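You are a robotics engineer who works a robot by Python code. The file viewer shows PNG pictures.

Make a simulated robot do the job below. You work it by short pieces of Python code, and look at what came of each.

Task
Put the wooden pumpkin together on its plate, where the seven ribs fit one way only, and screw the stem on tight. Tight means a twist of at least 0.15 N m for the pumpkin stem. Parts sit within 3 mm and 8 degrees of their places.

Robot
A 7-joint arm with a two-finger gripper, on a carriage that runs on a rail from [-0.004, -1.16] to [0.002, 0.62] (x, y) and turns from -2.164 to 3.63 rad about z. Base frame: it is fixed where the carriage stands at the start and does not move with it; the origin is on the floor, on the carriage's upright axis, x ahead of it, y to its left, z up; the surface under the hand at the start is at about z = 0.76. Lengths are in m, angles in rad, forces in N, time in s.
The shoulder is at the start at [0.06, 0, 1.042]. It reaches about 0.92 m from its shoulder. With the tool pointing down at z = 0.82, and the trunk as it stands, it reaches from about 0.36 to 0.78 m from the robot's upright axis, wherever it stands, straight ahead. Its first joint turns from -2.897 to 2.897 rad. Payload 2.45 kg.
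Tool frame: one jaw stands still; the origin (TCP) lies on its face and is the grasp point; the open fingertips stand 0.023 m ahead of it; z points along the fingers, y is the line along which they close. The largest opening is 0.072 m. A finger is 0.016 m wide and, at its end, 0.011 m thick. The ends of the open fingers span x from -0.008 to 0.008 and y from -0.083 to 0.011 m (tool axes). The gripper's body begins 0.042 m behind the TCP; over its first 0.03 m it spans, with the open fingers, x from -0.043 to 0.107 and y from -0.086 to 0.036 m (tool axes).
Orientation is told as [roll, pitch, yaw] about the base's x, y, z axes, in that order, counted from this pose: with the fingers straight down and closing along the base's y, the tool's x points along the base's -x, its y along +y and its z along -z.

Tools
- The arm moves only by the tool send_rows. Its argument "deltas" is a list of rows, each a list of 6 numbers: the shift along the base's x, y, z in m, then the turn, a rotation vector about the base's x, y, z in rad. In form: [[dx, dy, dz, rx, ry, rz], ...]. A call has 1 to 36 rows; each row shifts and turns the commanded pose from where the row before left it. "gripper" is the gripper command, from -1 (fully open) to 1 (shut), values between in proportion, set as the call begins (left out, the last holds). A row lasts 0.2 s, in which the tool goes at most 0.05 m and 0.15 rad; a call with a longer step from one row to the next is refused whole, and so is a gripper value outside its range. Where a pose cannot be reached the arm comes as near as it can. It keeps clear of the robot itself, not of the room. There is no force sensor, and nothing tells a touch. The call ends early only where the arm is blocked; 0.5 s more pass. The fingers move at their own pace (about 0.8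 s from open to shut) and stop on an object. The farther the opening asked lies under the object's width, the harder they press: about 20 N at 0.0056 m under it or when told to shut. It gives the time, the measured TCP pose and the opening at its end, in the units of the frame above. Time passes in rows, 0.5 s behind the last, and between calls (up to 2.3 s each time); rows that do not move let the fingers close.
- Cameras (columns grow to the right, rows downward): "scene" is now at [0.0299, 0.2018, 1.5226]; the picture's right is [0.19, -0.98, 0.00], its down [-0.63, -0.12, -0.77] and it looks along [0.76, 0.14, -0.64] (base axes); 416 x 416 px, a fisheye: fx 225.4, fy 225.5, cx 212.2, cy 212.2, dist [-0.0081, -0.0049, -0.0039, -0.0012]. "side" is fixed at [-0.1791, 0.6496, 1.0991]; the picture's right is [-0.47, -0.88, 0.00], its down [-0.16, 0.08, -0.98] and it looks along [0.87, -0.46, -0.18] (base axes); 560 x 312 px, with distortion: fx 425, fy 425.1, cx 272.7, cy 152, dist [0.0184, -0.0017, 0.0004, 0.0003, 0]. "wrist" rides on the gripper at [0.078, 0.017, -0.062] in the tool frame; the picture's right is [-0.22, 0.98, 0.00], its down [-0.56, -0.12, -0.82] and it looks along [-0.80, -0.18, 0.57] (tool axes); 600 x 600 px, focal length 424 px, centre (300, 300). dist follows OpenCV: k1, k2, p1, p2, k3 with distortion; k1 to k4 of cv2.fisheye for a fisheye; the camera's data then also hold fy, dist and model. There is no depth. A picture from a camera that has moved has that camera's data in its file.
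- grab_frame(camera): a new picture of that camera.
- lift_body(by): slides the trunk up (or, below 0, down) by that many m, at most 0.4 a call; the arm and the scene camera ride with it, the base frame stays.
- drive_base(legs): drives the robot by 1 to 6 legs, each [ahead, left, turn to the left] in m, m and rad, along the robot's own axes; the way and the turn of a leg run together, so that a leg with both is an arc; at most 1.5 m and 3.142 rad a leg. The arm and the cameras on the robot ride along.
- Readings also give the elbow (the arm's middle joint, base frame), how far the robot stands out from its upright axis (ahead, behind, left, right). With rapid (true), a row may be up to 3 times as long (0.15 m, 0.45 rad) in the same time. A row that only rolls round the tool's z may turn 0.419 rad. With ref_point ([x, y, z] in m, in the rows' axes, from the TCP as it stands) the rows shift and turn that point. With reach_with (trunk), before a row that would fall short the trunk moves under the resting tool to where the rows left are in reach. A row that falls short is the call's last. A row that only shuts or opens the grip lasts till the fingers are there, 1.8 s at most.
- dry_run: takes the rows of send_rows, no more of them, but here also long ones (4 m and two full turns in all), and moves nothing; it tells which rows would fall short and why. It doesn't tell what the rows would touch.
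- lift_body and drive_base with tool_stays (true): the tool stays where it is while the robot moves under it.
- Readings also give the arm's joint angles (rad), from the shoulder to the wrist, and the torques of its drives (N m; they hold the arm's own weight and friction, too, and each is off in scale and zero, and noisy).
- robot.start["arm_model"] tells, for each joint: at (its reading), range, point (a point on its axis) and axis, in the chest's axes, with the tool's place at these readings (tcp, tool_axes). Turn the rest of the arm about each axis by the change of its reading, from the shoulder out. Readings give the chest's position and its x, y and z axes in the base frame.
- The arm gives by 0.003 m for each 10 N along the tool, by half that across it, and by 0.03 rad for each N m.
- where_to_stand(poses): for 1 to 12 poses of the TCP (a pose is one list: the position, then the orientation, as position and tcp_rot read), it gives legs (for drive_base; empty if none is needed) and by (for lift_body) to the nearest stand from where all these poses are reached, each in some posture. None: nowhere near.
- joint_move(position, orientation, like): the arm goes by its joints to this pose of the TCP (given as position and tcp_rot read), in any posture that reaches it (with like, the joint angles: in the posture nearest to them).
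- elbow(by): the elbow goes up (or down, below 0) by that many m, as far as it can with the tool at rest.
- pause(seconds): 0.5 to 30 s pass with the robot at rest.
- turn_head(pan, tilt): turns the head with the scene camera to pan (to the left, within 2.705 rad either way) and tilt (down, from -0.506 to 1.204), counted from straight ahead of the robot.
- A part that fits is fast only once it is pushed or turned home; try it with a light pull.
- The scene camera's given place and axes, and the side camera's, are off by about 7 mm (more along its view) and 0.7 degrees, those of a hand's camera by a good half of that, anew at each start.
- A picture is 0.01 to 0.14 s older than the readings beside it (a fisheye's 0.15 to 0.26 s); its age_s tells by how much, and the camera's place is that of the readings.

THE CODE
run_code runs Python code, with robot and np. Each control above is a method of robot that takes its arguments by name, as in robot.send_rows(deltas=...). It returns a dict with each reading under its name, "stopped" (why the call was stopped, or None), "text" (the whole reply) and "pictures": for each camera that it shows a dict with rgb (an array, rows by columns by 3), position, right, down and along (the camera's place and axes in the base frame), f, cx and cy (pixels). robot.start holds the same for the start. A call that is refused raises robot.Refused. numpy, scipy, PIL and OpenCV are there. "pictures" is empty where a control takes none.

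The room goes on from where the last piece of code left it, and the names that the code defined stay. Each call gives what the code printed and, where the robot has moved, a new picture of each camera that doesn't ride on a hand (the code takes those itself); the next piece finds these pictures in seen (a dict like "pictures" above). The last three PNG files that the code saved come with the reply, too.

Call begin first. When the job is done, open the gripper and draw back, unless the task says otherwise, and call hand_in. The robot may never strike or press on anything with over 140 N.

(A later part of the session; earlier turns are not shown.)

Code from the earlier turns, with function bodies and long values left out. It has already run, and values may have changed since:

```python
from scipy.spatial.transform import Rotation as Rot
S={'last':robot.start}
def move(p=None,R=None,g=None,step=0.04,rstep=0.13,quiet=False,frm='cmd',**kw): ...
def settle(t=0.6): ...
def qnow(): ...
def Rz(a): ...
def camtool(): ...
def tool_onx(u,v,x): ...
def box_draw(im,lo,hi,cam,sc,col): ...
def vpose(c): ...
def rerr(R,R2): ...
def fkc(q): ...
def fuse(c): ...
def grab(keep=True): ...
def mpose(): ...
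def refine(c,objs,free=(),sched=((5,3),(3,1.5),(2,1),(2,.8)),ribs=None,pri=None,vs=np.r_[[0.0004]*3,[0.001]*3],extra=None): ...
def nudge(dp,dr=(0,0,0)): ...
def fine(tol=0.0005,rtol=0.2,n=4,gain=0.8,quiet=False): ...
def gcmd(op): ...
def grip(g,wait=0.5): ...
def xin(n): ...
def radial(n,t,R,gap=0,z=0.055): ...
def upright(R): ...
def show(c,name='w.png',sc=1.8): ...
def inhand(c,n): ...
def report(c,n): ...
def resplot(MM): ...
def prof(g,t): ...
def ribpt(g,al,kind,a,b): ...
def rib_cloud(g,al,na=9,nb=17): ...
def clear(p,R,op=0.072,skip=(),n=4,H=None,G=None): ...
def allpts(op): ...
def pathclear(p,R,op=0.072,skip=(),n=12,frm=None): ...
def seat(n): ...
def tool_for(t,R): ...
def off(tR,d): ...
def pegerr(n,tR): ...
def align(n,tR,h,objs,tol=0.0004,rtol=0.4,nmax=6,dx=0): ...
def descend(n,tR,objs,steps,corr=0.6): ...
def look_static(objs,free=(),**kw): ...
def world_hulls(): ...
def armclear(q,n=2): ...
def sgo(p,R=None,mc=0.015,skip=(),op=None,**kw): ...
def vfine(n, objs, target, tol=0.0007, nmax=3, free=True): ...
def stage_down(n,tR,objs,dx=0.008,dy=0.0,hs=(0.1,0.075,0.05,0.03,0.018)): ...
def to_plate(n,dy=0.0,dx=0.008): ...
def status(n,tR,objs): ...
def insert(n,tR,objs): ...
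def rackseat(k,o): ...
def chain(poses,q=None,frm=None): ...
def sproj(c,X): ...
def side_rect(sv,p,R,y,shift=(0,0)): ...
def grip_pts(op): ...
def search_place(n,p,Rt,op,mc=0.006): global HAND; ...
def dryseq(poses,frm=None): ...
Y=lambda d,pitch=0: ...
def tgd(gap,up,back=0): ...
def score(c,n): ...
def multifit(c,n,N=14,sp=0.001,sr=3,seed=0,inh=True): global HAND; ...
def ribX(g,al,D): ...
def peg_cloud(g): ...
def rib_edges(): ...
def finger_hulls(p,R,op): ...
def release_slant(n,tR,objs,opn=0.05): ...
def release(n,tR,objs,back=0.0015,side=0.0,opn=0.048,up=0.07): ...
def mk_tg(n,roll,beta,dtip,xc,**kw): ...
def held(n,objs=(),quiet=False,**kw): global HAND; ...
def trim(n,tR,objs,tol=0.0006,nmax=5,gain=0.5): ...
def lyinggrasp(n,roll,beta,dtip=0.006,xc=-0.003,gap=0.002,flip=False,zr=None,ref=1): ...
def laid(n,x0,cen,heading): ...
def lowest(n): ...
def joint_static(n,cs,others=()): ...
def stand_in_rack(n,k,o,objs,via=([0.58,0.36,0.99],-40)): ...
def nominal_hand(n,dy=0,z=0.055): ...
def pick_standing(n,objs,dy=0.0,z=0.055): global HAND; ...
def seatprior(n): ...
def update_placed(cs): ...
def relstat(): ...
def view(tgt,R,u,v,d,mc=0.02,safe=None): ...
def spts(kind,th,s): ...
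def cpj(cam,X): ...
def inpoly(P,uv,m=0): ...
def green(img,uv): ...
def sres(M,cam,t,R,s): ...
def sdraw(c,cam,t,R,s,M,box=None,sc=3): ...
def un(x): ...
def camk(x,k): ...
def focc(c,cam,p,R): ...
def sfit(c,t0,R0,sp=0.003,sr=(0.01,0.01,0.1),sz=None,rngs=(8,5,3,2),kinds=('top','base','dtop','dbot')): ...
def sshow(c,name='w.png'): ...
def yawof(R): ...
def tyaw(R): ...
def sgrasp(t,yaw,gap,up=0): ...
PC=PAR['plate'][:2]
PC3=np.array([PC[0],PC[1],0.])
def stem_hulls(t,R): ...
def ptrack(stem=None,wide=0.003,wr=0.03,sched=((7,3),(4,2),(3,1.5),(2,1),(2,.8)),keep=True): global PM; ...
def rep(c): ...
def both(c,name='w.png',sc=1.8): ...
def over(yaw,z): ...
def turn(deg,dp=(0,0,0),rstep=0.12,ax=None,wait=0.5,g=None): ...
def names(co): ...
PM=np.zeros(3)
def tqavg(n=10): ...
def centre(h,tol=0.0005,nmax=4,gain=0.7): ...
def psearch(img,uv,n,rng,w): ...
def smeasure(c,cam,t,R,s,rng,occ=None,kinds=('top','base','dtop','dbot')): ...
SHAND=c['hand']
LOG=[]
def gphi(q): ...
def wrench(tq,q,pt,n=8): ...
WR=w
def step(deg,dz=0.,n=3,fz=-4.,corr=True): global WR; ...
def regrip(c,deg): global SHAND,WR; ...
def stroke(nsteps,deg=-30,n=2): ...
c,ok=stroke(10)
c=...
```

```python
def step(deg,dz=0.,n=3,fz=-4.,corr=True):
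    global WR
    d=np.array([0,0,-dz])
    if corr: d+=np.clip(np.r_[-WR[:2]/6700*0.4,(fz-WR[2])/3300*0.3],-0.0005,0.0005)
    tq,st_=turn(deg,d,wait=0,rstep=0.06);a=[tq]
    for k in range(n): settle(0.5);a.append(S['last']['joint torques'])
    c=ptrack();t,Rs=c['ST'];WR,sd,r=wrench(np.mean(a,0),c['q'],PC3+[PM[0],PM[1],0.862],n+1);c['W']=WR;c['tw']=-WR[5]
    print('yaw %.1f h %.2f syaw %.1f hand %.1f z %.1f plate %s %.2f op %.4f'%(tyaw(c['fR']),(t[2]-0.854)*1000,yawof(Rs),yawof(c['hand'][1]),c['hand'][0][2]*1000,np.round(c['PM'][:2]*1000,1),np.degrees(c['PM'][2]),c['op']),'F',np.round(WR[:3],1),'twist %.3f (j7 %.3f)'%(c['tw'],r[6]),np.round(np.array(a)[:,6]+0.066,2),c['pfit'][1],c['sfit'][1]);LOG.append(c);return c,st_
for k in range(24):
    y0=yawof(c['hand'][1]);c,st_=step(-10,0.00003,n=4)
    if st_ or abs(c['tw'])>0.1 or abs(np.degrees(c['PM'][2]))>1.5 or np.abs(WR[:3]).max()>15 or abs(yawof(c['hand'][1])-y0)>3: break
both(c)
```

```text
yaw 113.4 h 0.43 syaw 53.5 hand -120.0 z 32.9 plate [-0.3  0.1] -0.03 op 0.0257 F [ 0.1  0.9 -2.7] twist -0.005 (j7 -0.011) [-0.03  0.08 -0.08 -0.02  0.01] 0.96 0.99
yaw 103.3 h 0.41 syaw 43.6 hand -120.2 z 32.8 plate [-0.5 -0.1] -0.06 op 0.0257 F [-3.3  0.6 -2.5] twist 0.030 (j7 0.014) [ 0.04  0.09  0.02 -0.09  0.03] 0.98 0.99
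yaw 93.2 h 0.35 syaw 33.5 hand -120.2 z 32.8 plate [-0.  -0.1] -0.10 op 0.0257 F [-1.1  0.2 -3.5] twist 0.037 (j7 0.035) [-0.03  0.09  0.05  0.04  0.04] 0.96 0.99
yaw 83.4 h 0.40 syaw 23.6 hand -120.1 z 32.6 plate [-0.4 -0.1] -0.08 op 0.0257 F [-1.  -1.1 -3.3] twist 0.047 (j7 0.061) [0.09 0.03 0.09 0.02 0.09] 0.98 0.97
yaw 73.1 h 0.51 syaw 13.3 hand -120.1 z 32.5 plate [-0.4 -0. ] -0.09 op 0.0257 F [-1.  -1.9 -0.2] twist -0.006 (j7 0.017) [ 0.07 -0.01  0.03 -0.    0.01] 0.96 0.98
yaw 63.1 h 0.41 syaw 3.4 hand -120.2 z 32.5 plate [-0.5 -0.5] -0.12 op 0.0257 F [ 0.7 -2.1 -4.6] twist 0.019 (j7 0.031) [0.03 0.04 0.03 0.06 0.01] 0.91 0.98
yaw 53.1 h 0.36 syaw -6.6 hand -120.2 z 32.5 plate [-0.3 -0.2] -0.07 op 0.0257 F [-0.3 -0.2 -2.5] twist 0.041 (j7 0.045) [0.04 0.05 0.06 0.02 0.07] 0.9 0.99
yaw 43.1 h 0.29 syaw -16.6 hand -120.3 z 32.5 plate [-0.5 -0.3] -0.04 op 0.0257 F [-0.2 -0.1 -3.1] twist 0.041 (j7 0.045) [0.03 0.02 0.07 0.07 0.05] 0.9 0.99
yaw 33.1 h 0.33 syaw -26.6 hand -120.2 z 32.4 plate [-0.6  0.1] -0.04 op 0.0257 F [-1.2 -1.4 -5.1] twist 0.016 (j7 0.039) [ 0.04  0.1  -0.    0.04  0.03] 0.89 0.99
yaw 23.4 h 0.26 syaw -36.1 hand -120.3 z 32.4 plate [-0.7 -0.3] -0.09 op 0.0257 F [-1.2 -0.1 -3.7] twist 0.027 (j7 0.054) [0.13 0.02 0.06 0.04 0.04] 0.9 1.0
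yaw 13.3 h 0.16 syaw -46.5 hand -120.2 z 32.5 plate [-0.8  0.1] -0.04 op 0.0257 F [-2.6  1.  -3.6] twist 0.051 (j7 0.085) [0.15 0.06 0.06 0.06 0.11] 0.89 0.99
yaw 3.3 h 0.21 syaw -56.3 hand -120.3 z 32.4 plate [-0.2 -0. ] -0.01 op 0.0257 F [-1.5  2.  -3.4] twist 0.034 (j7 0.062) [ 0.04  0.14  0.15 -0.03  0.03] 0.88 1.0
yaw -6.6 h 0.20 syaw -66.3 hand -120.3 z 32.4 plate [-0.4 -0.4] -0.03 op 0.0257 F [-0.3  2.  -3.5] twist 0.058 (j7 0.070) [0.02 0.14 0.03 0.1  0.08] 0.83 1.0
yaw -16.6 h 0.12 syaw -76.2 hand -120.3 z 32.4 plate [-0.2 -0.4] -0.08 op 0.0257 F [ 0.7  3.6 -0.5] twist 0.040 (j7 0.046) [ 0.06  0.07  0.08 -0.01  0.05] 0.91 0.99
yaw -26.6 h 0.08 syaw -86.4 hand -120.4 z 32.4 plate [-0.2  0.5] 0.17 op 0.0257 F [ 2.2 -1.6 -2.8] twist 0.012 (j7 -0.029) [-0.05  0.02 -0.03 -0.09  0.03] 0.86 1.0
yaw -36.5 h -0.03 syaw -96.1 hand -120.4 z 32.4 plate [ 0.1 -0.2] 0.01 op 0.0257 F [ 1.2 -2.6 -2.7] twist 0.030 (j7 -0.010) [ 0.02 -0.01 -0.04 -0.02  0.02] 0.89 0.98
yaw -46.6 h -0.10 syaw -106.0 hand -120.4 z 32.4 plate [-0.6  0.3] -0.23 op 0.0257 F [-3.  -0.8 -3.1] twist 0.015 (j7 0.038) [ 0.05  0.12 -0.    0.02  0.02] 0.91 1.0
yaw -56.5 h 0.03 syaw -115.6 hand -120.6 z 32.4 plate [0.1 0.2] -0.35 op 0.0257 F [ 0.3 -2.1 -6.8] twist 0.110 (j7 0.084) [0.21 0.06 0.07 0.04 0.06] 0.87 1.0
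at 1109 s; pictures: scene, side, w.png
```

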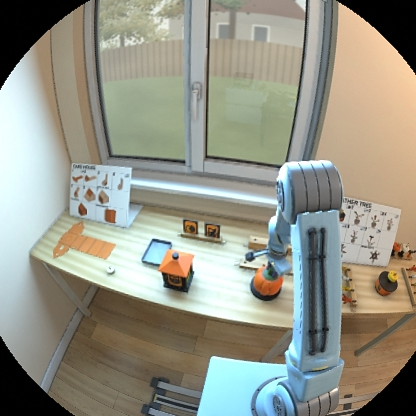

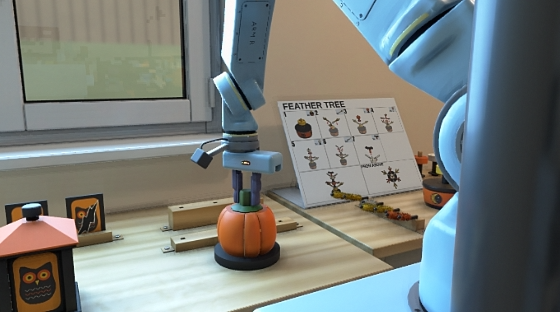

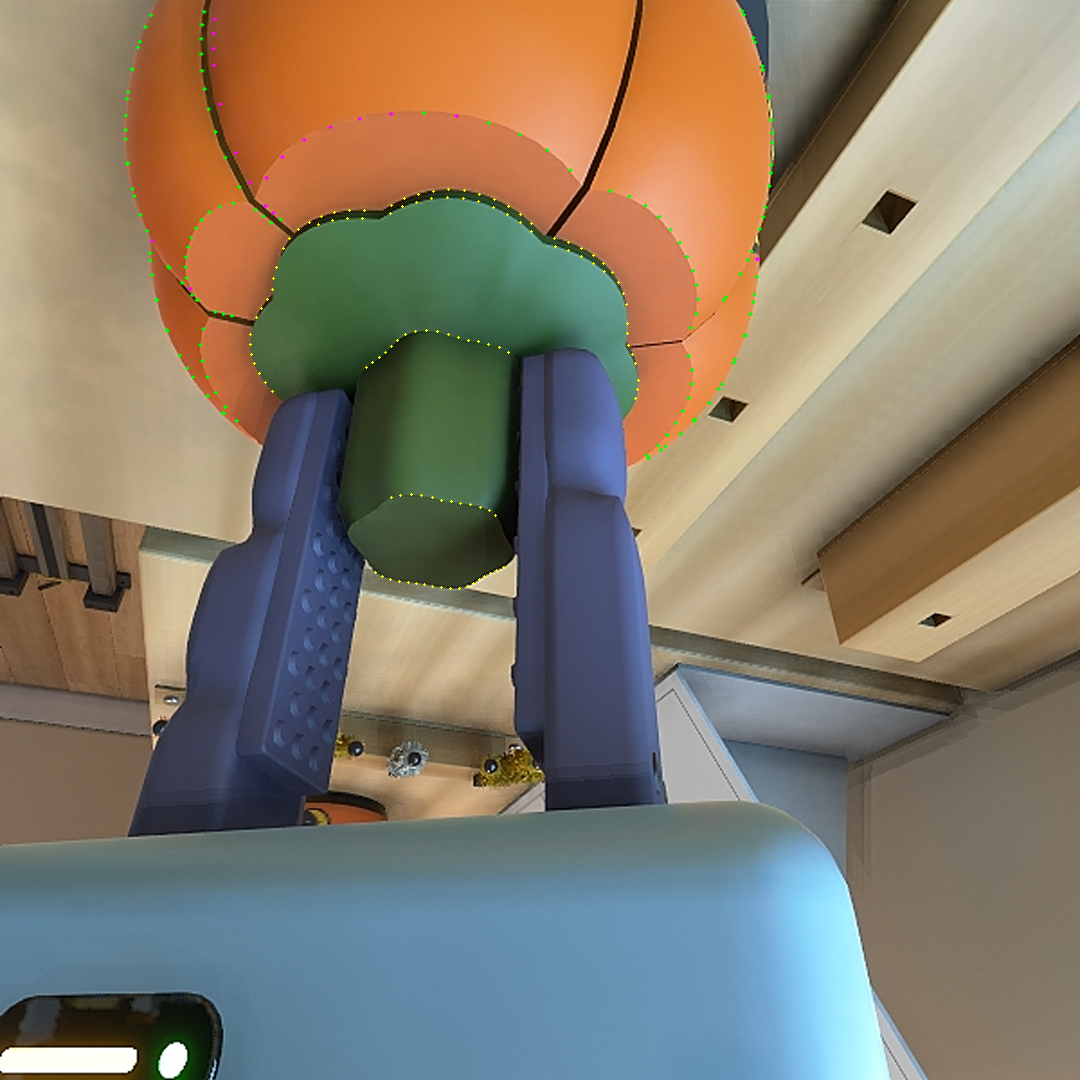

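```python
for k in range(6):
    y0=yawof(c['hand'][1]);c,st_=step(-5,0.0,n=6,fz=-6)
    if st_ or abs(c['tw'])>0.22 or abs(np.degrees(c['PM'][2]))>2.5 or np.abs(WR[:3]).max()>15 or abs(yawof(c['hand'][1])-y0)>3: break
both(c)
```

```text
yaw -61.5 h 0.16 syaw -119.1 hand -121.7 z 32.3 plate [-0.3  0.2] -0.61 op 0.0257 F [-0.1  0.2 -3.1] twist 0.091 (j7 0.093) [0.14 0.12 0.05 0.13 0.14 0.06 0.04] 0.79 0.99
yaw -66.4 h 0.04 syaw -120.0 hand -125.8 z 32.2 plate [-0.2 -0.1] -0.55 op 0.0257 F [ 1.2  2.2 -3.1] twist 0.131 (j7 0.156) [0.17 0.18 0.11 0.17 0.16 0.19 0.14] 0.86 0.99
at 1116 s; pictures: scene, side, w.png
```

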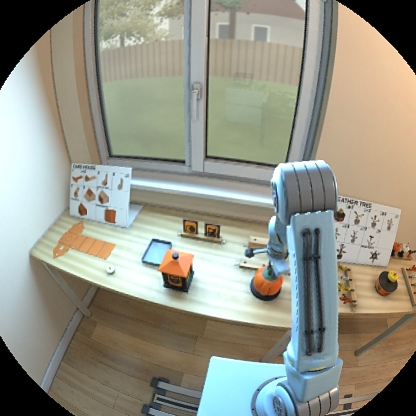

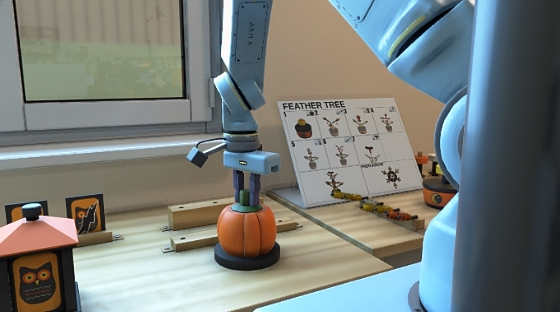

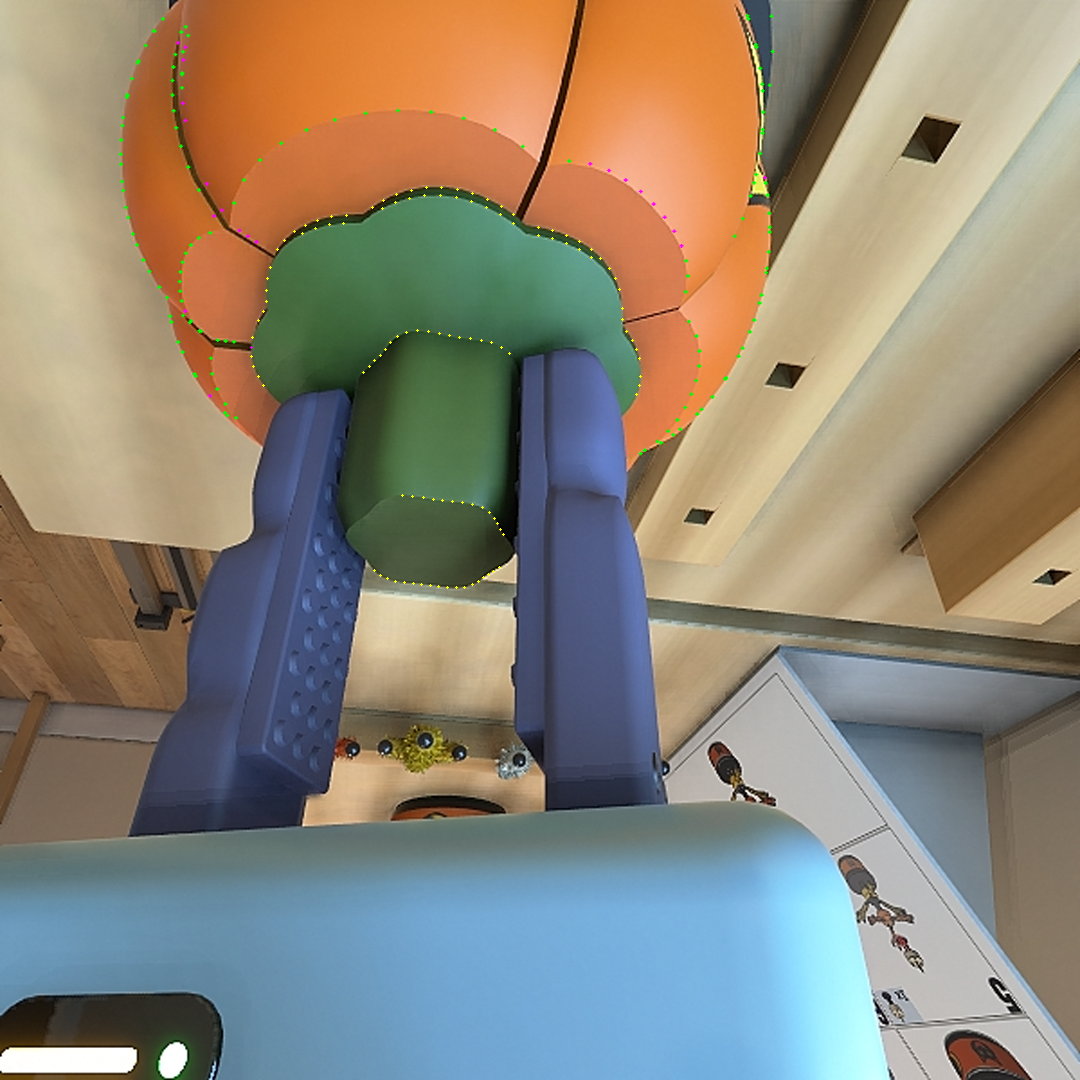

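```python
SHAND=c['hand']
for k in range(6):
    c,st_=step(-1,0.0,n=6,corr=False);SHAND=c['hand']
for k in range(3):
    c,st_=step(-4,0.0,n=6,corr=False);SHAND=c['hand']
both(c)
```

```text
yaw -67.7 h 0.00 syaw -120.3 hand -127.1 z 32.1 plate [-0.3  0.3] -0.41 op 0.0257 F [ 0.4 -0.5 -3.1] twist 0.085 (j7 0.078) [ 0.1   0.1   0.1   0.11  0.07  0.1  -0.01] 0.86 0.99
yaw -68.4 h -0.06 syaw -120.5 hand -127.5 z 32.2 plate [-0.3  0.3] -0.42 op 0.0257 F [-0.1  1.8 -2.9] twist 0.138 (j7 0.158) [0.18 0.16 0.25 0.11 0.14 0.1  0.19] 0.89 0.99
yaw -69.4 h -0.07 syaw -120.7 hand -128.3 z 32.1 plate [-0.   0.4] -0.38 op 0.0257 F [-0.1  2.3 -5.5] twist 0.116 (j7 0.148) [0.21 0.24 0.11 0.05 0.19 0.15 0.11] 0.88 0.99
yaw -70.6 h -0.08 syaw -120.9 hand -129.3 z 32.1 plate [-0.   0.2] -0.29 op 0.0257 F [-2.7  0.9 -4.5] twist 0.094 (j7 0.117) [0.21 0.13 0.12 0.02 0.11 0.16 0.09] 0.87 0.99
yaw -71.5 h -0.12 syaw -121.0 hand -130.0 z 32.1 plate [-0.7  0.1] -0.51 op 0.0257 F [ 0.   0.4 -2.8] twist 0.108 (j7 0.111) [0.13 0.16 0.05 0.2  0.11 0.11 0.04] 0.86 1.0
yaw -72.3 h -0.11 syaw -121.2 hand -130.6 z 32.1 plate [-0.1  0.6] -0.44 op 0.0257 F [-0.6  0.7 -3. ] twist 0.157 (j7 0.171) [0.19 0.19 0.19 0.18 0.16 0.18 0.13] 0.9 0.98
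yaw -76.6 h -0.06 syaw -123.6 hand -132.4 z 32.0 plate [-0.2  0.1] -0.60 op 0.0257 F [-0.6 -0.1 -3.2] twist 0.155 (j7 0.154) [0.17 0.19 0.13 0.17 0.17 0.17 0.1 ] 0.83 0.98
yaw -80.5 h -0.08 syaw -125.6 hand -134.0 z 32.0 plate [-0.6 -0. ] -0.89 op 0.0257 F [ 0.3 -1.1 -3.5] twist 0.160 (j7 0.144) [0.2  0.13 0.21 0.15 0.17 0.09 0.08] 0.83 1.0
yaw -84.6 h -0.18 syaw -127.4 hand -136.4 z 32.0 plate [-0.1  0.1] -0.80 op 0.0257 F [ 2.2 -1.2 -4.1] twist 0.177 (j7 0.152) [0.23 0.27 0.11 0.04 0.17 0.14 0.13] 0.81 1.0
at 1148 s; pictures: scene, side, w.png
```

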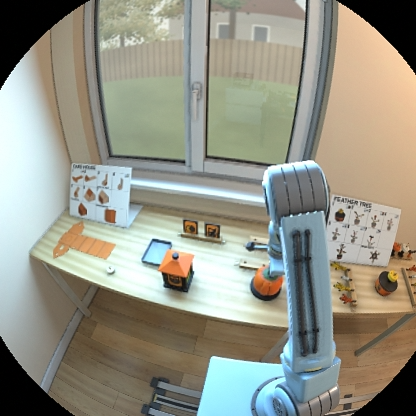

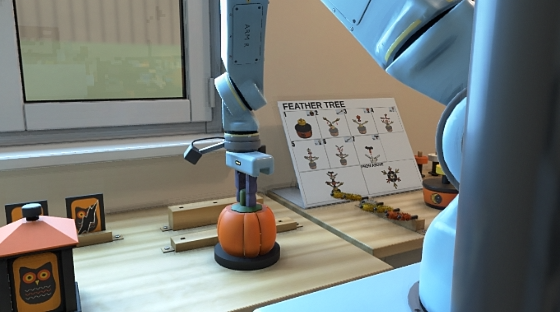

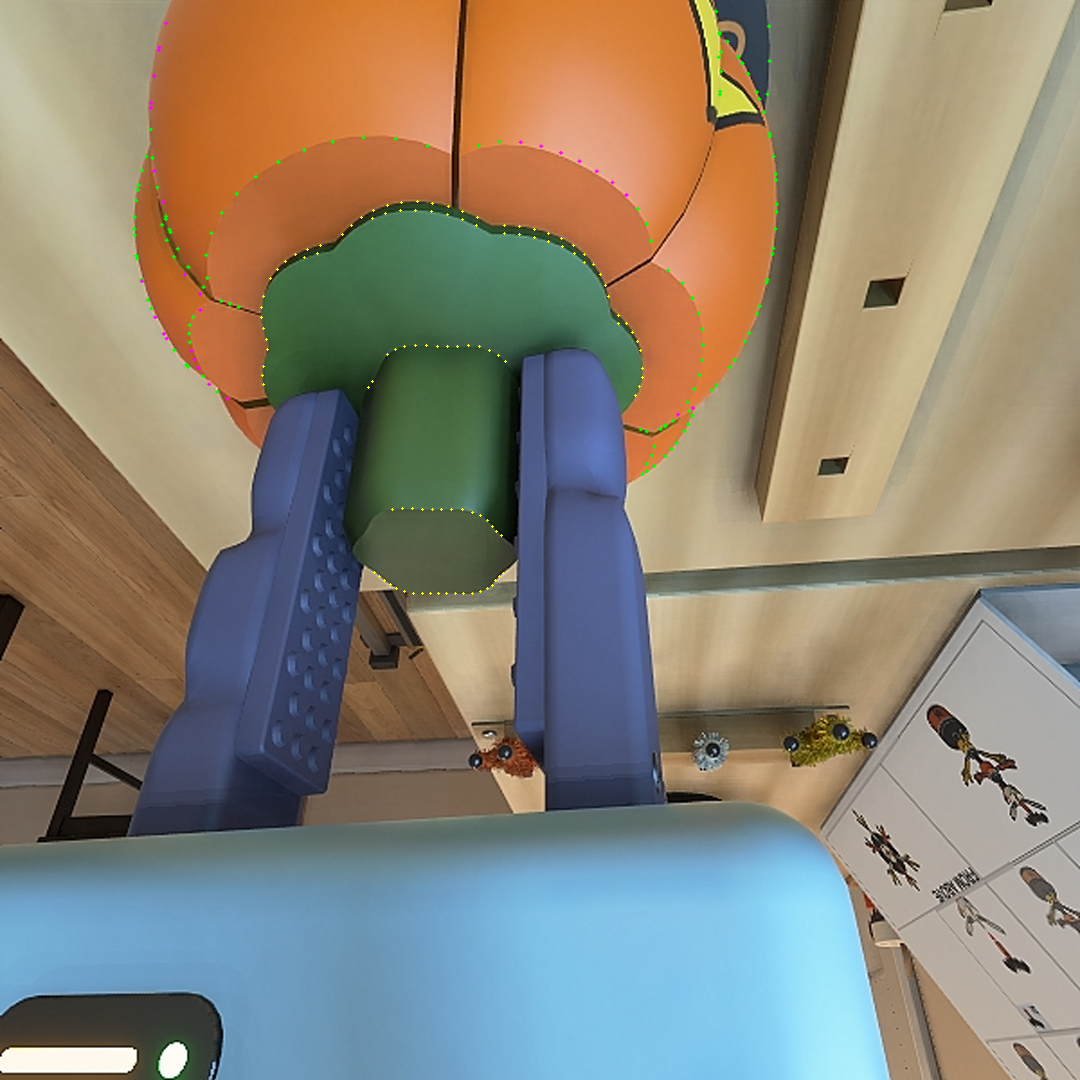

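```python
def ptrack2():
    c=grab();return c
import functools
for k in range(5):
    # expect some slip so the contour search starts close
    SHAND=(SHAND[0],SHAND[1]@Rz(np.radians(5)))
    s0=yawof(c['ST'][1]);c,st_=step(-10,0.0,n=4,fz=-4);SHAND=c['hand']
    if st_ or c['tw']>0.26 or abs(np.degrees(c['PM'][2]))>3 or np.abs(WR[:3]).max()>15: break
both(c)
```

```text
yaw -94.7 h -0.17 syaw -127.5 hand -146.4 z 31.6 plate [-0.3  0.4] -0.81 op 0.0257 F [ 0.8 -1.6 -4. ] twist 0.077 (j7 0.058) [ 0.1   0.1   0.09  0.05 -0.03] 0.82 1.0
yaw -104.6 h -0.19 syaw -127.4 hand -156.2 z 31.5 plate [-0.2  0.2] -0.92 op 0.0257 F [ 0.3  0.3 -3. ] twist 0.130 (j7 0.136) [0.17 0.16 0.24 0.08 0.05] 0.92 1.0
yaw -114.5 h -0.22 syaw -128.1 hand -165.4 z 31.5 plate [-0.5  0. ] -1.01 op 0.0257 F [ 4.4  1.  -1. ] twist 0.112 (j7 0.143) [0.12 0.26 0.2  0.06 0.09] 0.93 1.0
yaw -124.7 h -0.25 syaw -128.3 hand -175.3 z 31.4 plate [-0.  -0.4] -1.05 op 0.0257 F [-1.6 -2.2 -3.3] twist 0.201 (j7 0.170) [0.22 0.18 0.09 0.29 0.09] 0.91 0.99
yaw -134.5 h -0.12 syaw -129.0 hand 175.5 z 31.4 plate [-0.5 -0.1] -0.98 op 0.0261 F [-0.6 -0.5 -4.1] twist 0.134 (j7 0.122) [0.15 0.15 0.09 0.13 0.11] 0.93 0.99
at 1163 s; pictures: scene, side, w.png
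```

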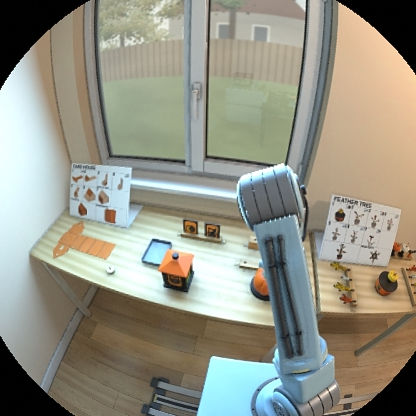

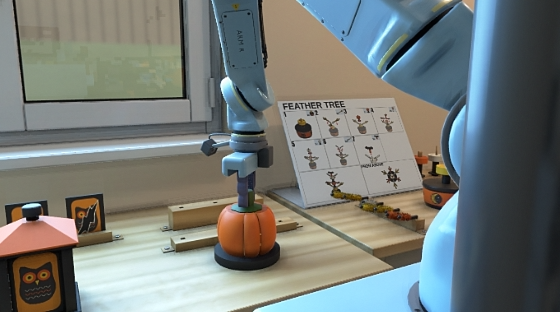

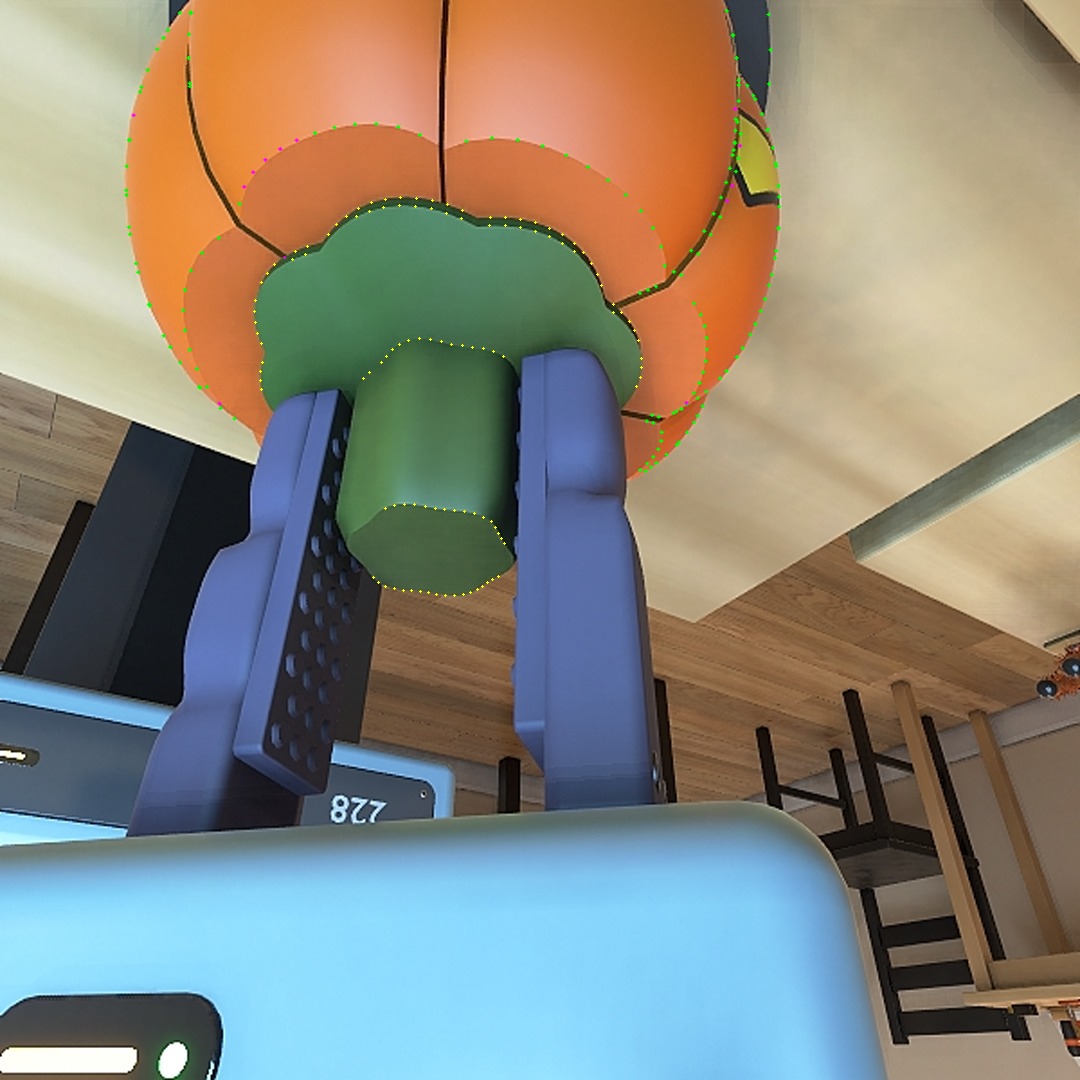

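```python
t,Rs=c['ST'];STM=(np.r_[PC,0.8539],Rz(np.radians(yawof(Rs))))
grip(gcmd(0.04),0.5);p,R=mpose();nudge(R[:,1]*0.007+[0,0,0.003])
c=ptrack(stem=STM);rep(c)
S['cmd']=mpose();p,R=S['cmd'];move(p+R[:,1]*0.015,g=-1,step=0.005,quiet=True);settle(1.0)
c=ptrack(stem=STM);rep(c)
turn(20,ax=c['hand'][0]);c=ptrack(stem=STM);rep(c);both(c)
W0=wrench(tqavg(10),qnow(),PC3+[0,0,0.856],10);print(np.round(W0[0],3),np.round(W0[2],3))
```

```text
opening 0.04
yaw -134.4 stem xy [-0.05  0.  ] h -0.08 tilt [0.1 0. ] syaw -129.1 | hand [ -0.2 -19.   34.5] 175.4 | plate [-0.4 -0.1] -0.78 | op 0.0400 tq [-18.72  -4.37  -0.1   -0.06] (156, 0.97) (141, 0.99)
yaw -134.4 stem xy [-0.06  0.04] h 0.05 tilt [0.1 0.1] syaw -129.1 | hand [ -0.4 -34.6  33.3] 175.4 | plate [-0.2 -0.7] -0.76 | op 0.0719 tq [-19.32  -4.66  -0.07  -0.1 ] (162, 0.96) (166, 0.99)
yaw -114.6 stem xy [-0.15 -0.19] h -0.13 tilt [0.1 0.1] syaw -128.7 | hand [ -0.9 -35.2  33.4] -164.7 | plate [-0.3  0.2] -1.18 | op 0.0719 tq [-19.28  -5.13   0.02  -0.01] (144, 0.91) (164, 0.99)
[ 0.048 -0.069 -0.226  0.027  0.01  -0.004] [ 0.011  0.137 -0.041  0.027  0.011  0.003  0.001]
at 1174 s; pictures: scene, side, w.png
```

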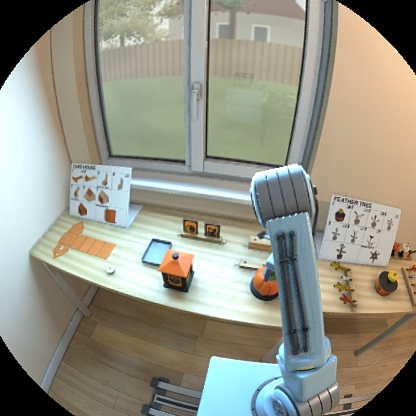

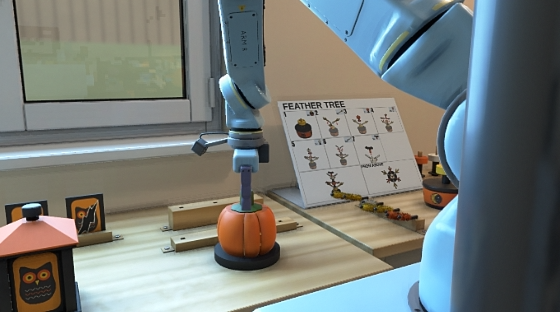

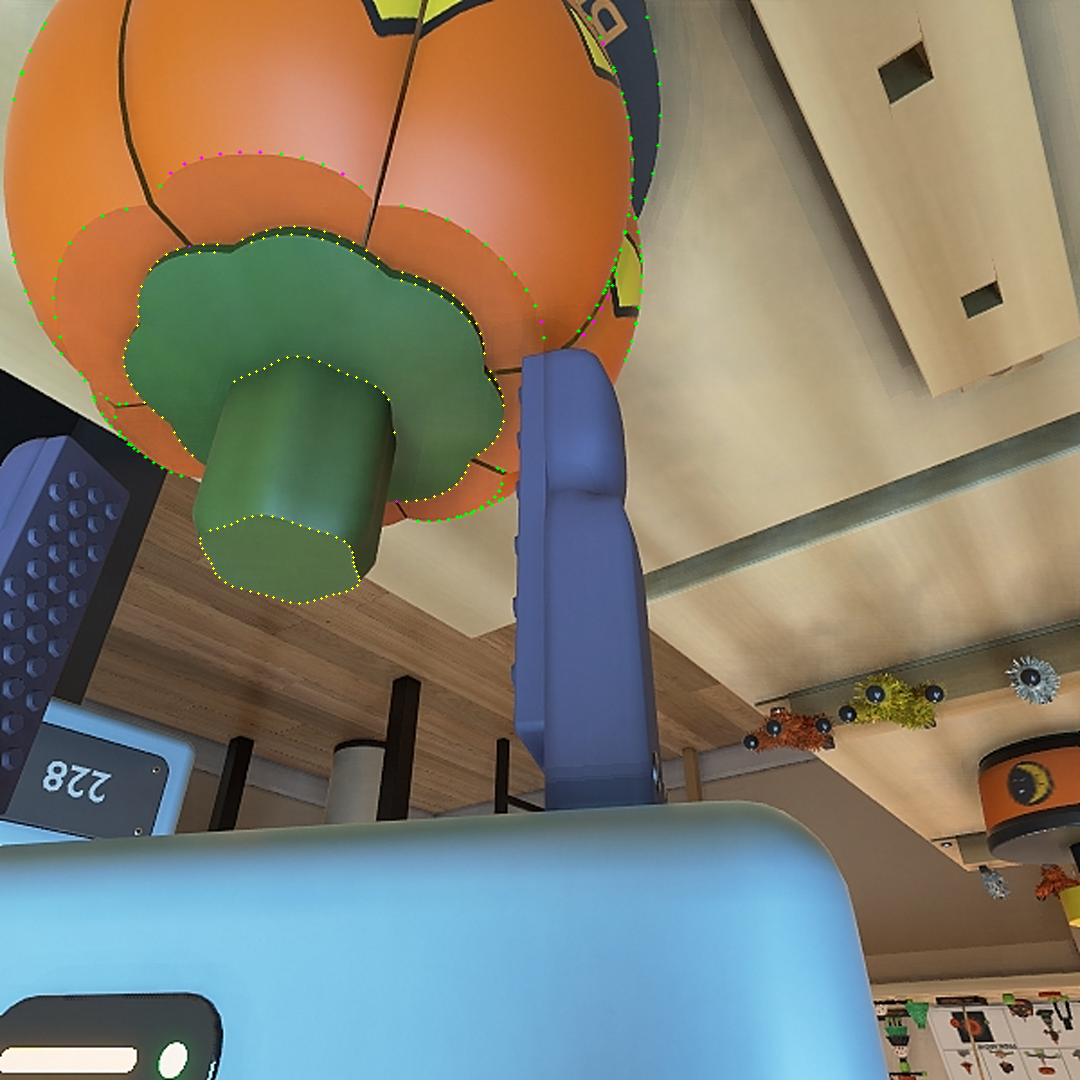

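```python
STM=(np.r_[PC,0.8539],Rz(np.radians(-128.9)))
def feel(n=3):
    c=ptrack(stem=STM);tq=tqavg(n);w,sd,r=wrench(tq,qnow(),PC3+[0,0,0.856],n);c['W']=w;pv,Rv_=vpose(c)
    print('hand',np.round(c['hand'][0]*1000,1),'tip h %.2f'%((pv[2]-0.023-0.854)*1000),'tilt',np.round(np.degrees(Rv_[:2,2]),2),'yaw %.1f syaw %.1f plate'%(tyaw(c['fR']),yawof(c['ST'][1])),np.round(c['PM'][:2]*1000,1),'%.2f'%np.degrees(c['PM'][2]),'op %.4f'%c['op'],'F',np.round(w[:3],1),'twist %.3f (j7 %.3f)'%(-w[5],r[6]),c['pfit'][1],c['sfit'][1]);return c
def toward(c,hand,gain=0.8,lim=0.004):
    pv,Rv_=vpose(c);d=STM[0]-Rv_@np.array(hand)-pv;d=np.clip(d*gain,-lim,lim);nudge(Rz(PM[2])@d)
for tgt in [(0,-0.0335,0.029),(0,-0.0325,0.026),(0,-0.032,0.0245),(0,-0.0315,0.0238)]:
    toward(c,tgt,1.0);c=feel(2)
both(c)
```

```text
hand [ -0.3 -34.3  29.2] tip h 6.10 tilt [-0.07  0.08] yaw -114.6 syaw -128.6 plate [-0.2  0. ] -1.34 op 0.0719 F [0.9 0.7 0. ] twist -0.014 (j7 0.031) 0.88 0.99
hand [  0.1 -31.5  26. ] tip h 2.87 tilt [-0.1   0.06] yaw -114.6 syaw -128.5 plate [-0.1 -0.3] -1.32 op 0.0719 F [ 0.8 -0.1 -0.4] twist 0.022 (j7 0.031) 0.89 0.99
hand [ -0.5 -32.4  25. ] tip h 1.90 tilt [-0.08  0.09] yaw -114.7 syaw -128.5 plate [-0.5 -0.3] -1.50 op 0.0719 F [-1.3 -0.1  0.2] twist 0.018 (j7 -0.004) 0.89 0.98
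hand [  0.  -31.5  23.8] tip h 0.72 tilt [-0.02  0.04] yaw -114.6 syaw -128.5 plate [-0.2 -0.4] -1.35 op 0.0719 F [-0.5 -0.2 -3.5] twist 0.010 (j7 -0.009) 0.87 0.99
at 1182 s; pictures: scene, side, w.png
```

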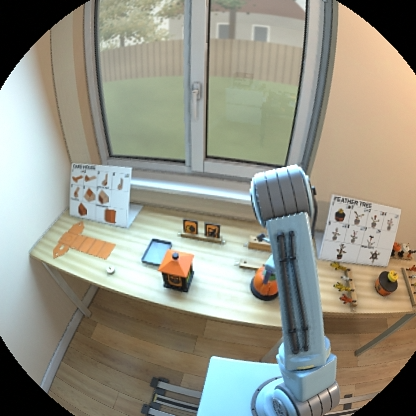

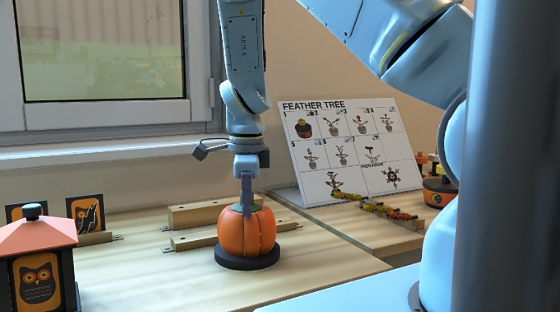

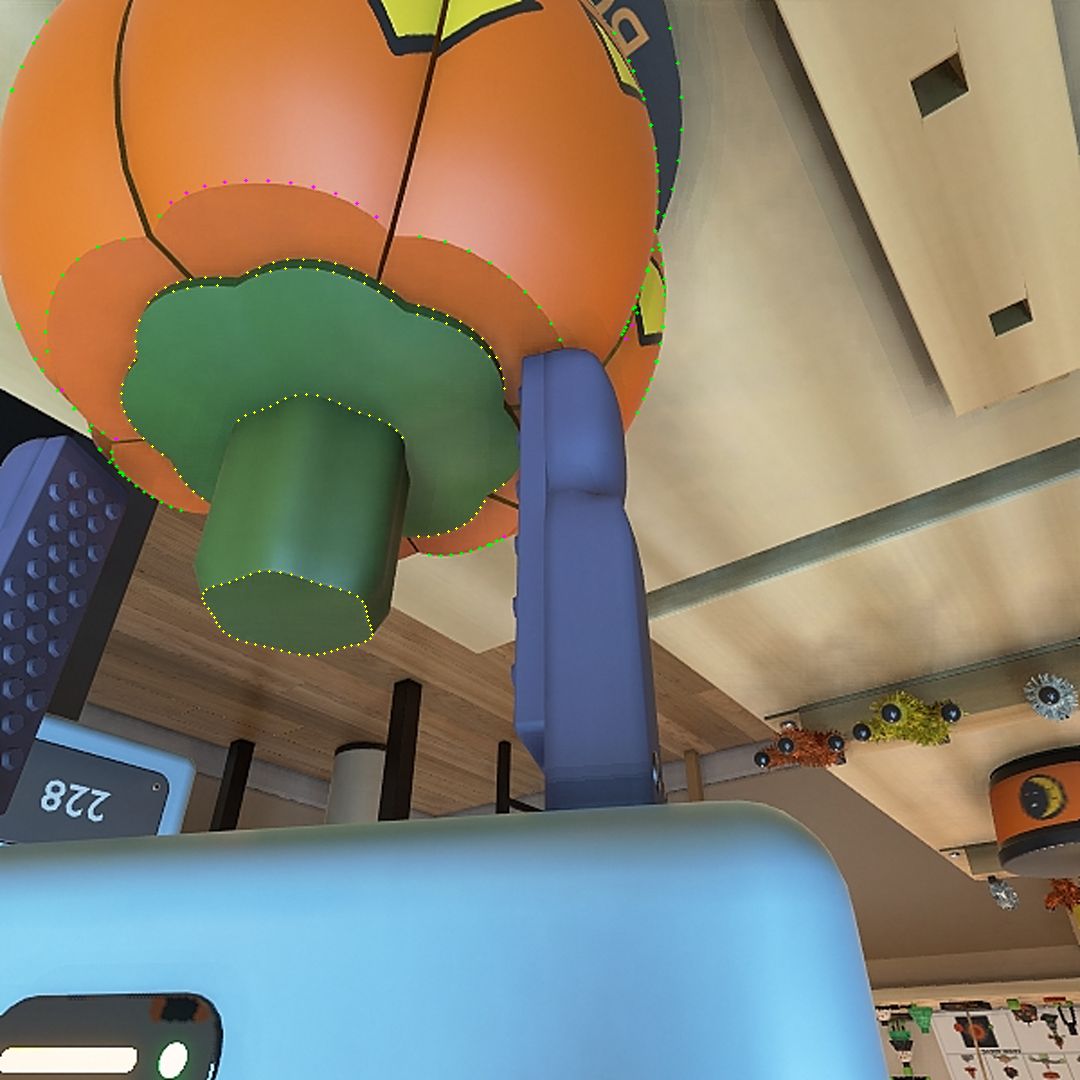

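```python
pv,Rv_=vpose(c);nudge(-Rv_[:,1]*0.0015+[0,0,0.0006]);c=feel(3)
grip(gcmd(0.064),0.5);c=feel(2)
grip(gcmd(0.058),0.5);c=feel(3)
both(c)
```

```text
hand [ -0.2 -30.1  23.9] tip h 0.81 tilt [-0.02  0.09] yaw -114.6 syaw -128.8 plate [-0.1 -0.1] -1.05 op 0.0719 F [ 0.1 -0.  -0.6] twist 0.023 (j7 0.026) 0.9 0.99
opening 0.0642
hand [ -0.2 -30.1  24. ] tip h 0.80 tilt [-0.06  0.12] yaw -114.6 syaw -129.0 plate [-0.3  0. ] -0.94 op 0.0642 F [-0.4  0.  -0.5] twist -0.022 (j7 -0.029) 0.91 0.99
opening 0.0594
hand [ -0.2 -29.6  24. ] tip h 0.79 tilt [-0.1   0.11] yaw -114.7 syaw -129.0 plate [-0.1 -0.1] -0.91 op 0.0594 F [ 0.9 -0.4  0.3] twist -0.004 (j7 -0.004) 0.9 0.99
at 1190 s; pictures: scene, side, w.png
```

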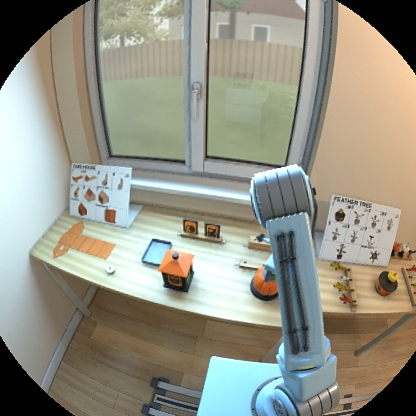

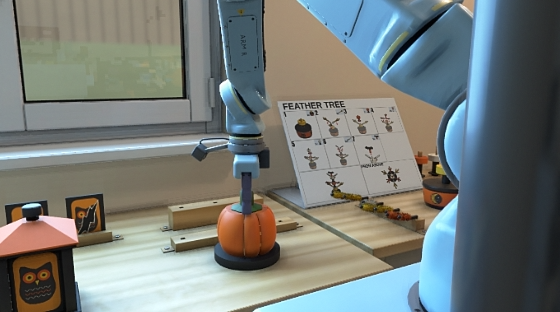

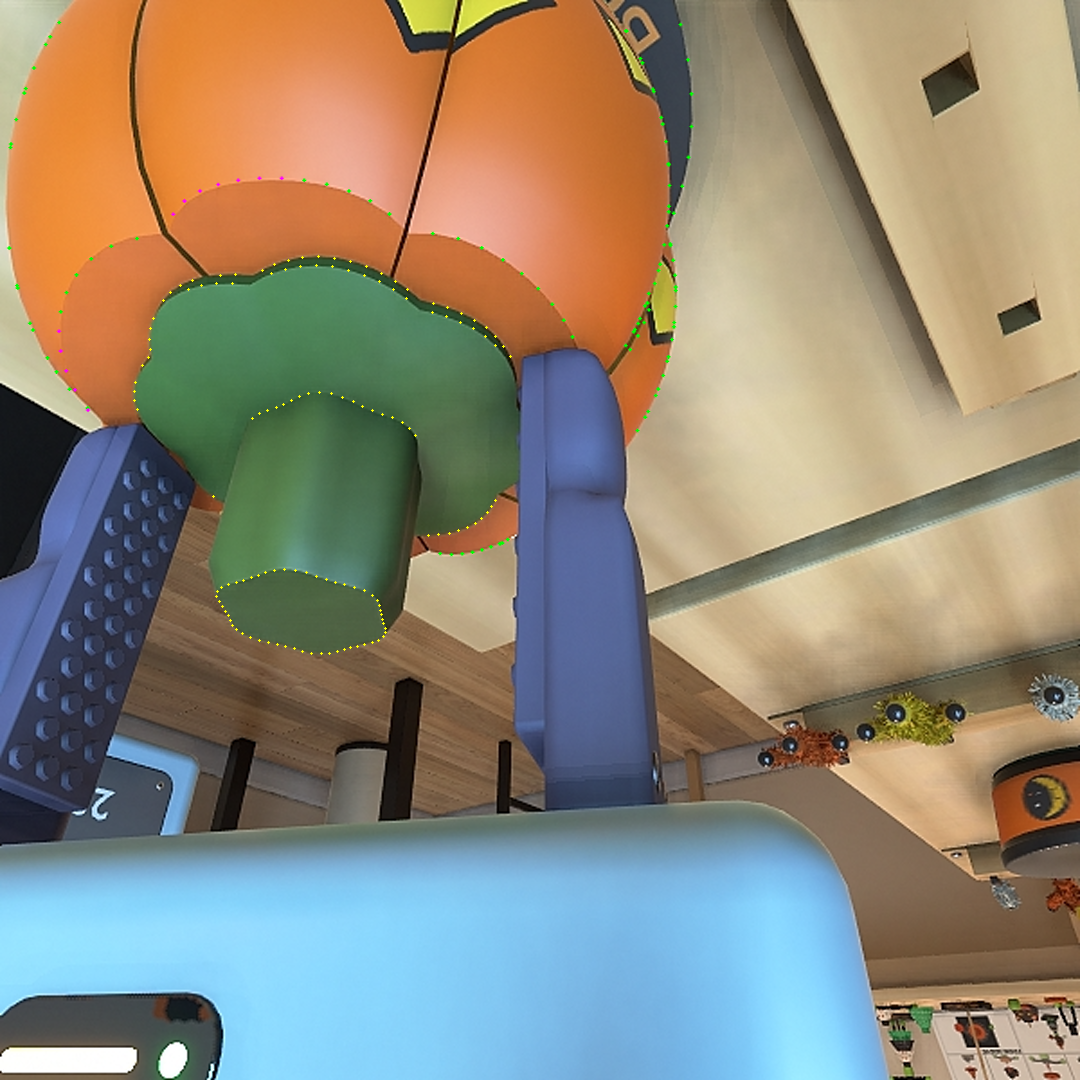

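```python
grip(1,0.5);c=feel(3)
for k in range(8):
    tq,st_=turn(-0.6,ax=c['hand'][0],wait=0);print('first j7 %.2f'%(tq[6]+0.066),end=' ');c=feel(6);STM=(STM[0],Rz(np.radians(yawof(c['ST'][1]))))
    if st_ or -c['W'][5]>0.24 or c['op']<0.056 or abs(np.degrees(c['PM'][2]))>4: break
both(c)
```

```text
opening 0.0585
hand [ -0.2 -29.5  24. ] tip h 0.76 tilt [-0.22  0.08] yaw -114.6 syaw -128.9 plate [ 0.  -0.2] -1.02 op 0.0585 F [ 3.9  0.1 -0. ] twist -0.030 (j7 0.013) 0.88 0.99
first j7 0.20 hand [ -0.2 -29.4  23.9] tip h 0.77 tilt [-0.24  0.05] yaw -114.7 syaw -129.1 plate [-0.5 -0.5] -0.90 op 0.0585 F [ 1.1 -2.2 -0.3] twist 0.101 (j7 0.053) 0.9 0.99
first j7 0.16 hand [ -0.2 -29.3  23.9] tip h 0.77 tilt [-0.29 -0.17] yaw -115.2 syaw -129.6 plate [-0.4 -0.4] -0.89 op 0.0585 F [ 0.4 -2.6 -0.5] twist 0.172 (j7 0.104) 0.88 0.97
first j7 0.08 hand [ -0.1 -29.3  24. ] tip h 0.80 tilt [-0.16  0.04] yaw -116.0 syaw -130.1 plate [-0.3  0.2] -1.12 op 0.0585 F [ 1.6 -2.8  0. ] twist 0.197 (j7 0.144) 0.89 0.99
first j7 0.06 hand [ -0.1 -29.3  24. ] tip h 0.78 tilt [-0.1   0.14] yaw -116.5 syaw -130.5 plate [-0.7  0.2] -1.17 op 0.0585 F [-1.2 -3.5  0. ] twist 0.120 (j7 0.011) 0.9 0.99
first j7 0.19 hand [ -0.1 -29.3  24. ] tip h 0.87 tilt [-0.01  0.12] yaw -117.2 syaw -130.9 plate [-0.4 -0.2] -1.26 op 0.0585 F [-1.7 -3.8 -0.2] twist 0.198 (j7 0.080) 0.88 0.98
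first j7 0.07 hand [ -0.  -29.5  24. ] tip h 0.89 tilt [-0.03 -0.01] yaw -117.8 syaw -131.2 plate [-0.5 -0. ] -1.47 op 0.0585 F [ 1.6 -3.8 -0.4] twist 0.166 (j7 0.087) 0.85 0.99
first j7 0.02 hand [  0.  -29.4  24. ] tip h 0.86 tilt [0.02 0.17] yaw -118.3 syaw -131.5 plate [-0.1  0.2] -1.50 op 0.0585 F [ 2.  -5.1 -0.7] twist 0.125 (j7 0.024) 0.84 0.99
first j7 0.21 hand [  0.3 -29.5  24. ] tip h 0.89 tilt [-0.03  0.01] yaw -119.0 syaw -131.6 plate [-0.2 -0.3] -1.67 op 0.0585 F [ 1.2 -3.3  0.5] twist 0.185 (j7 0.116) 0.84 0.99
at 1220 s; pictures: scene, side, w.png
```

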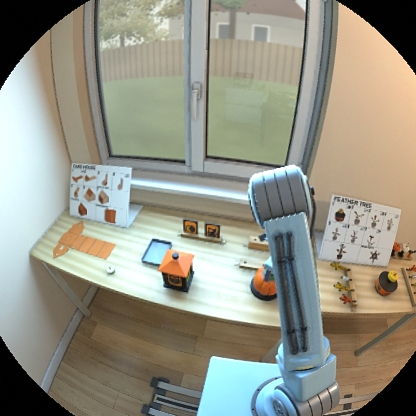

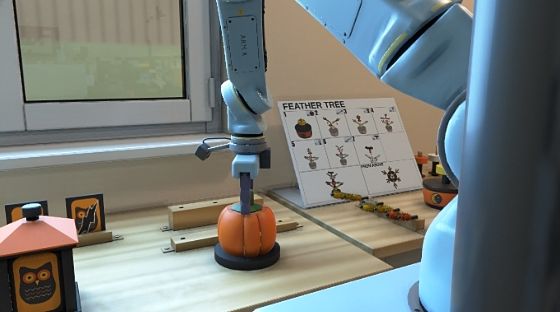

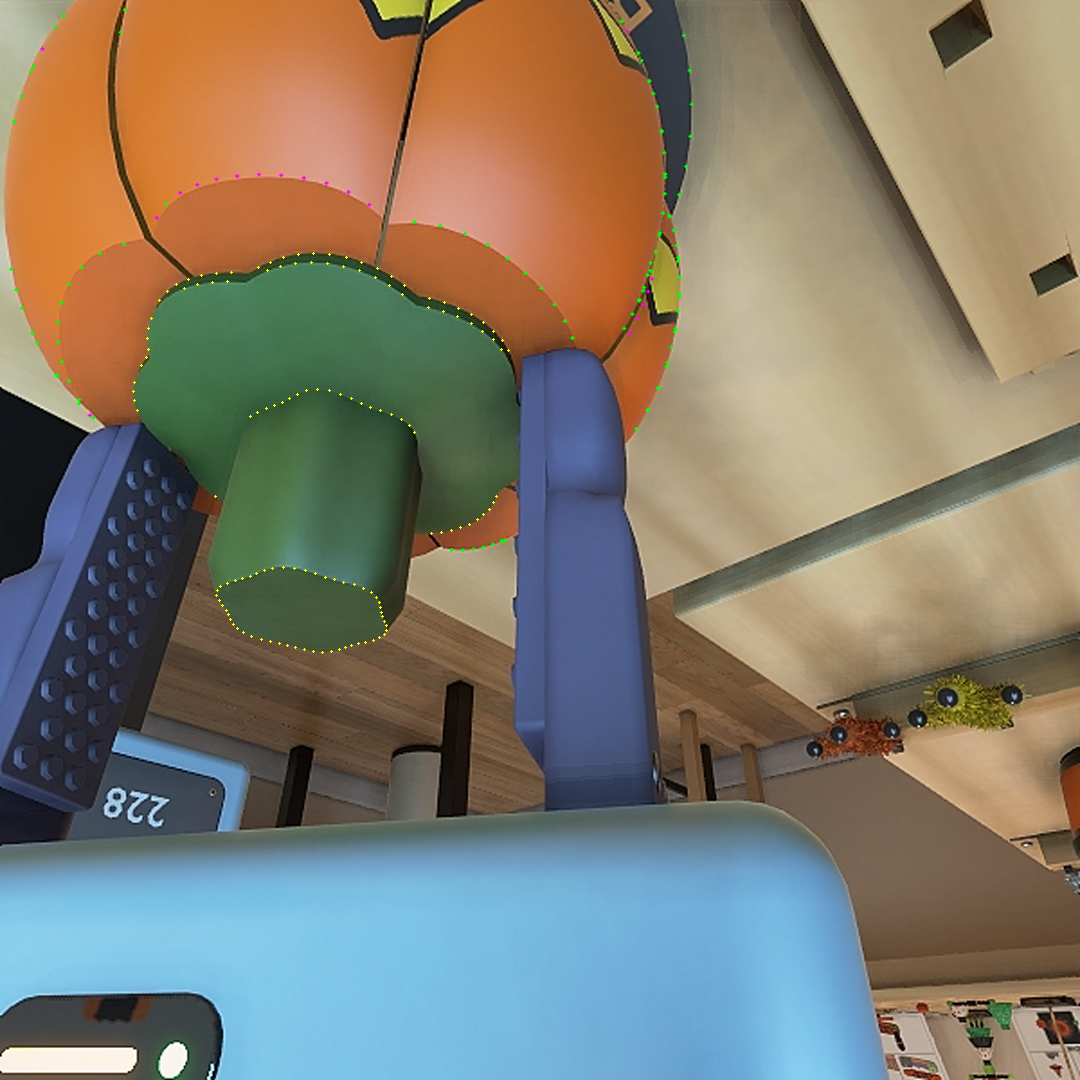

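```python
def dstep(deg,n=6,fz=-1.):
    global c,STM
    w=c['W'];d=np.clip(np.r_[-w[:2]/6700*0.5,(fz-w[2])/3300*0.3],-0.0004,0.0004)
    tq,st_=turn(deg,d,ax=c['hand'][0],wait=0,rstep=0.03);print('first j7 %.2f'%(tq[6]+0.066),end=' ')
    STM=(STM[0],Rz(np.radians(yawof(STM[1])+deg*0.6)));c=feel(n);STM=(STM[0],Rz(np.radians(yawof(c['ST'][1]))));return st_
for k in range(5):
    st_=dstep(-2)
    if st_ or -c['W'][5]>0.26 or c['op']<0.056 or abs(np.degrees(c['PM'][2]))>3.5: break
both(c)
```

```text
first j7 0.26 hand [  0.3 -29.5  24. ] tip h 0.85 tilt [-0.05 -0.04] yaw -120.7 syaw -132.8 plate [ 0.1 -0.6] -2.14 op 0.0585 F [ 1.5 -2.3  2.3] twist 0.201 (j7 0.169) 0.84 0.97
first j7 0.41 hand [  0.3 -29.5  24. ] tip h 0.87 tilt [-0.07  0.01] yaw -122.9 syaw -134.1 plate [-0.5  0.5] -2.89 op 0.0585 F [ 3.5  0.4 -0.3] twist 0.220 (j7 0.288) 0.83 0.99
first j7 0.32 hand [  0.3 -29.3  24. ] tip h 0.88 tilt [-0.18 -0.15] yaw -124.8 syaw -136.6 plate [0.2 0.1] -2.27 op 0.0585 F [ 2.5 -0.8  0.1] twist 0.235 (j7 0.258) 0.89 0.98
first j7 0.40 hand [  0.1 -29.3  24. ] tip h 0.79 tilt [-0.22 -0.35] yaw -126.9 syaw -138.0 plate [ 0.1 -0.2] -2.57 op 0.0585 F [ 0.4  0.9 -0.4] twist 0.210 (j7 0.237) 0.91 0.99
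first j7 0.37 hand [  0.1 -29.4  24. ] tip h 0.84 tilt [-0.14 -0.19] yaw -128.8 syaw -139.7 plate [ 0.3 -0.1] -2.67 op 0.0585 F [-2.8  1.2 -2.5] twist 0.266 (j7 0.238) 0.86 0.99
at 1238 s; pictures: scene, side, w.png
```

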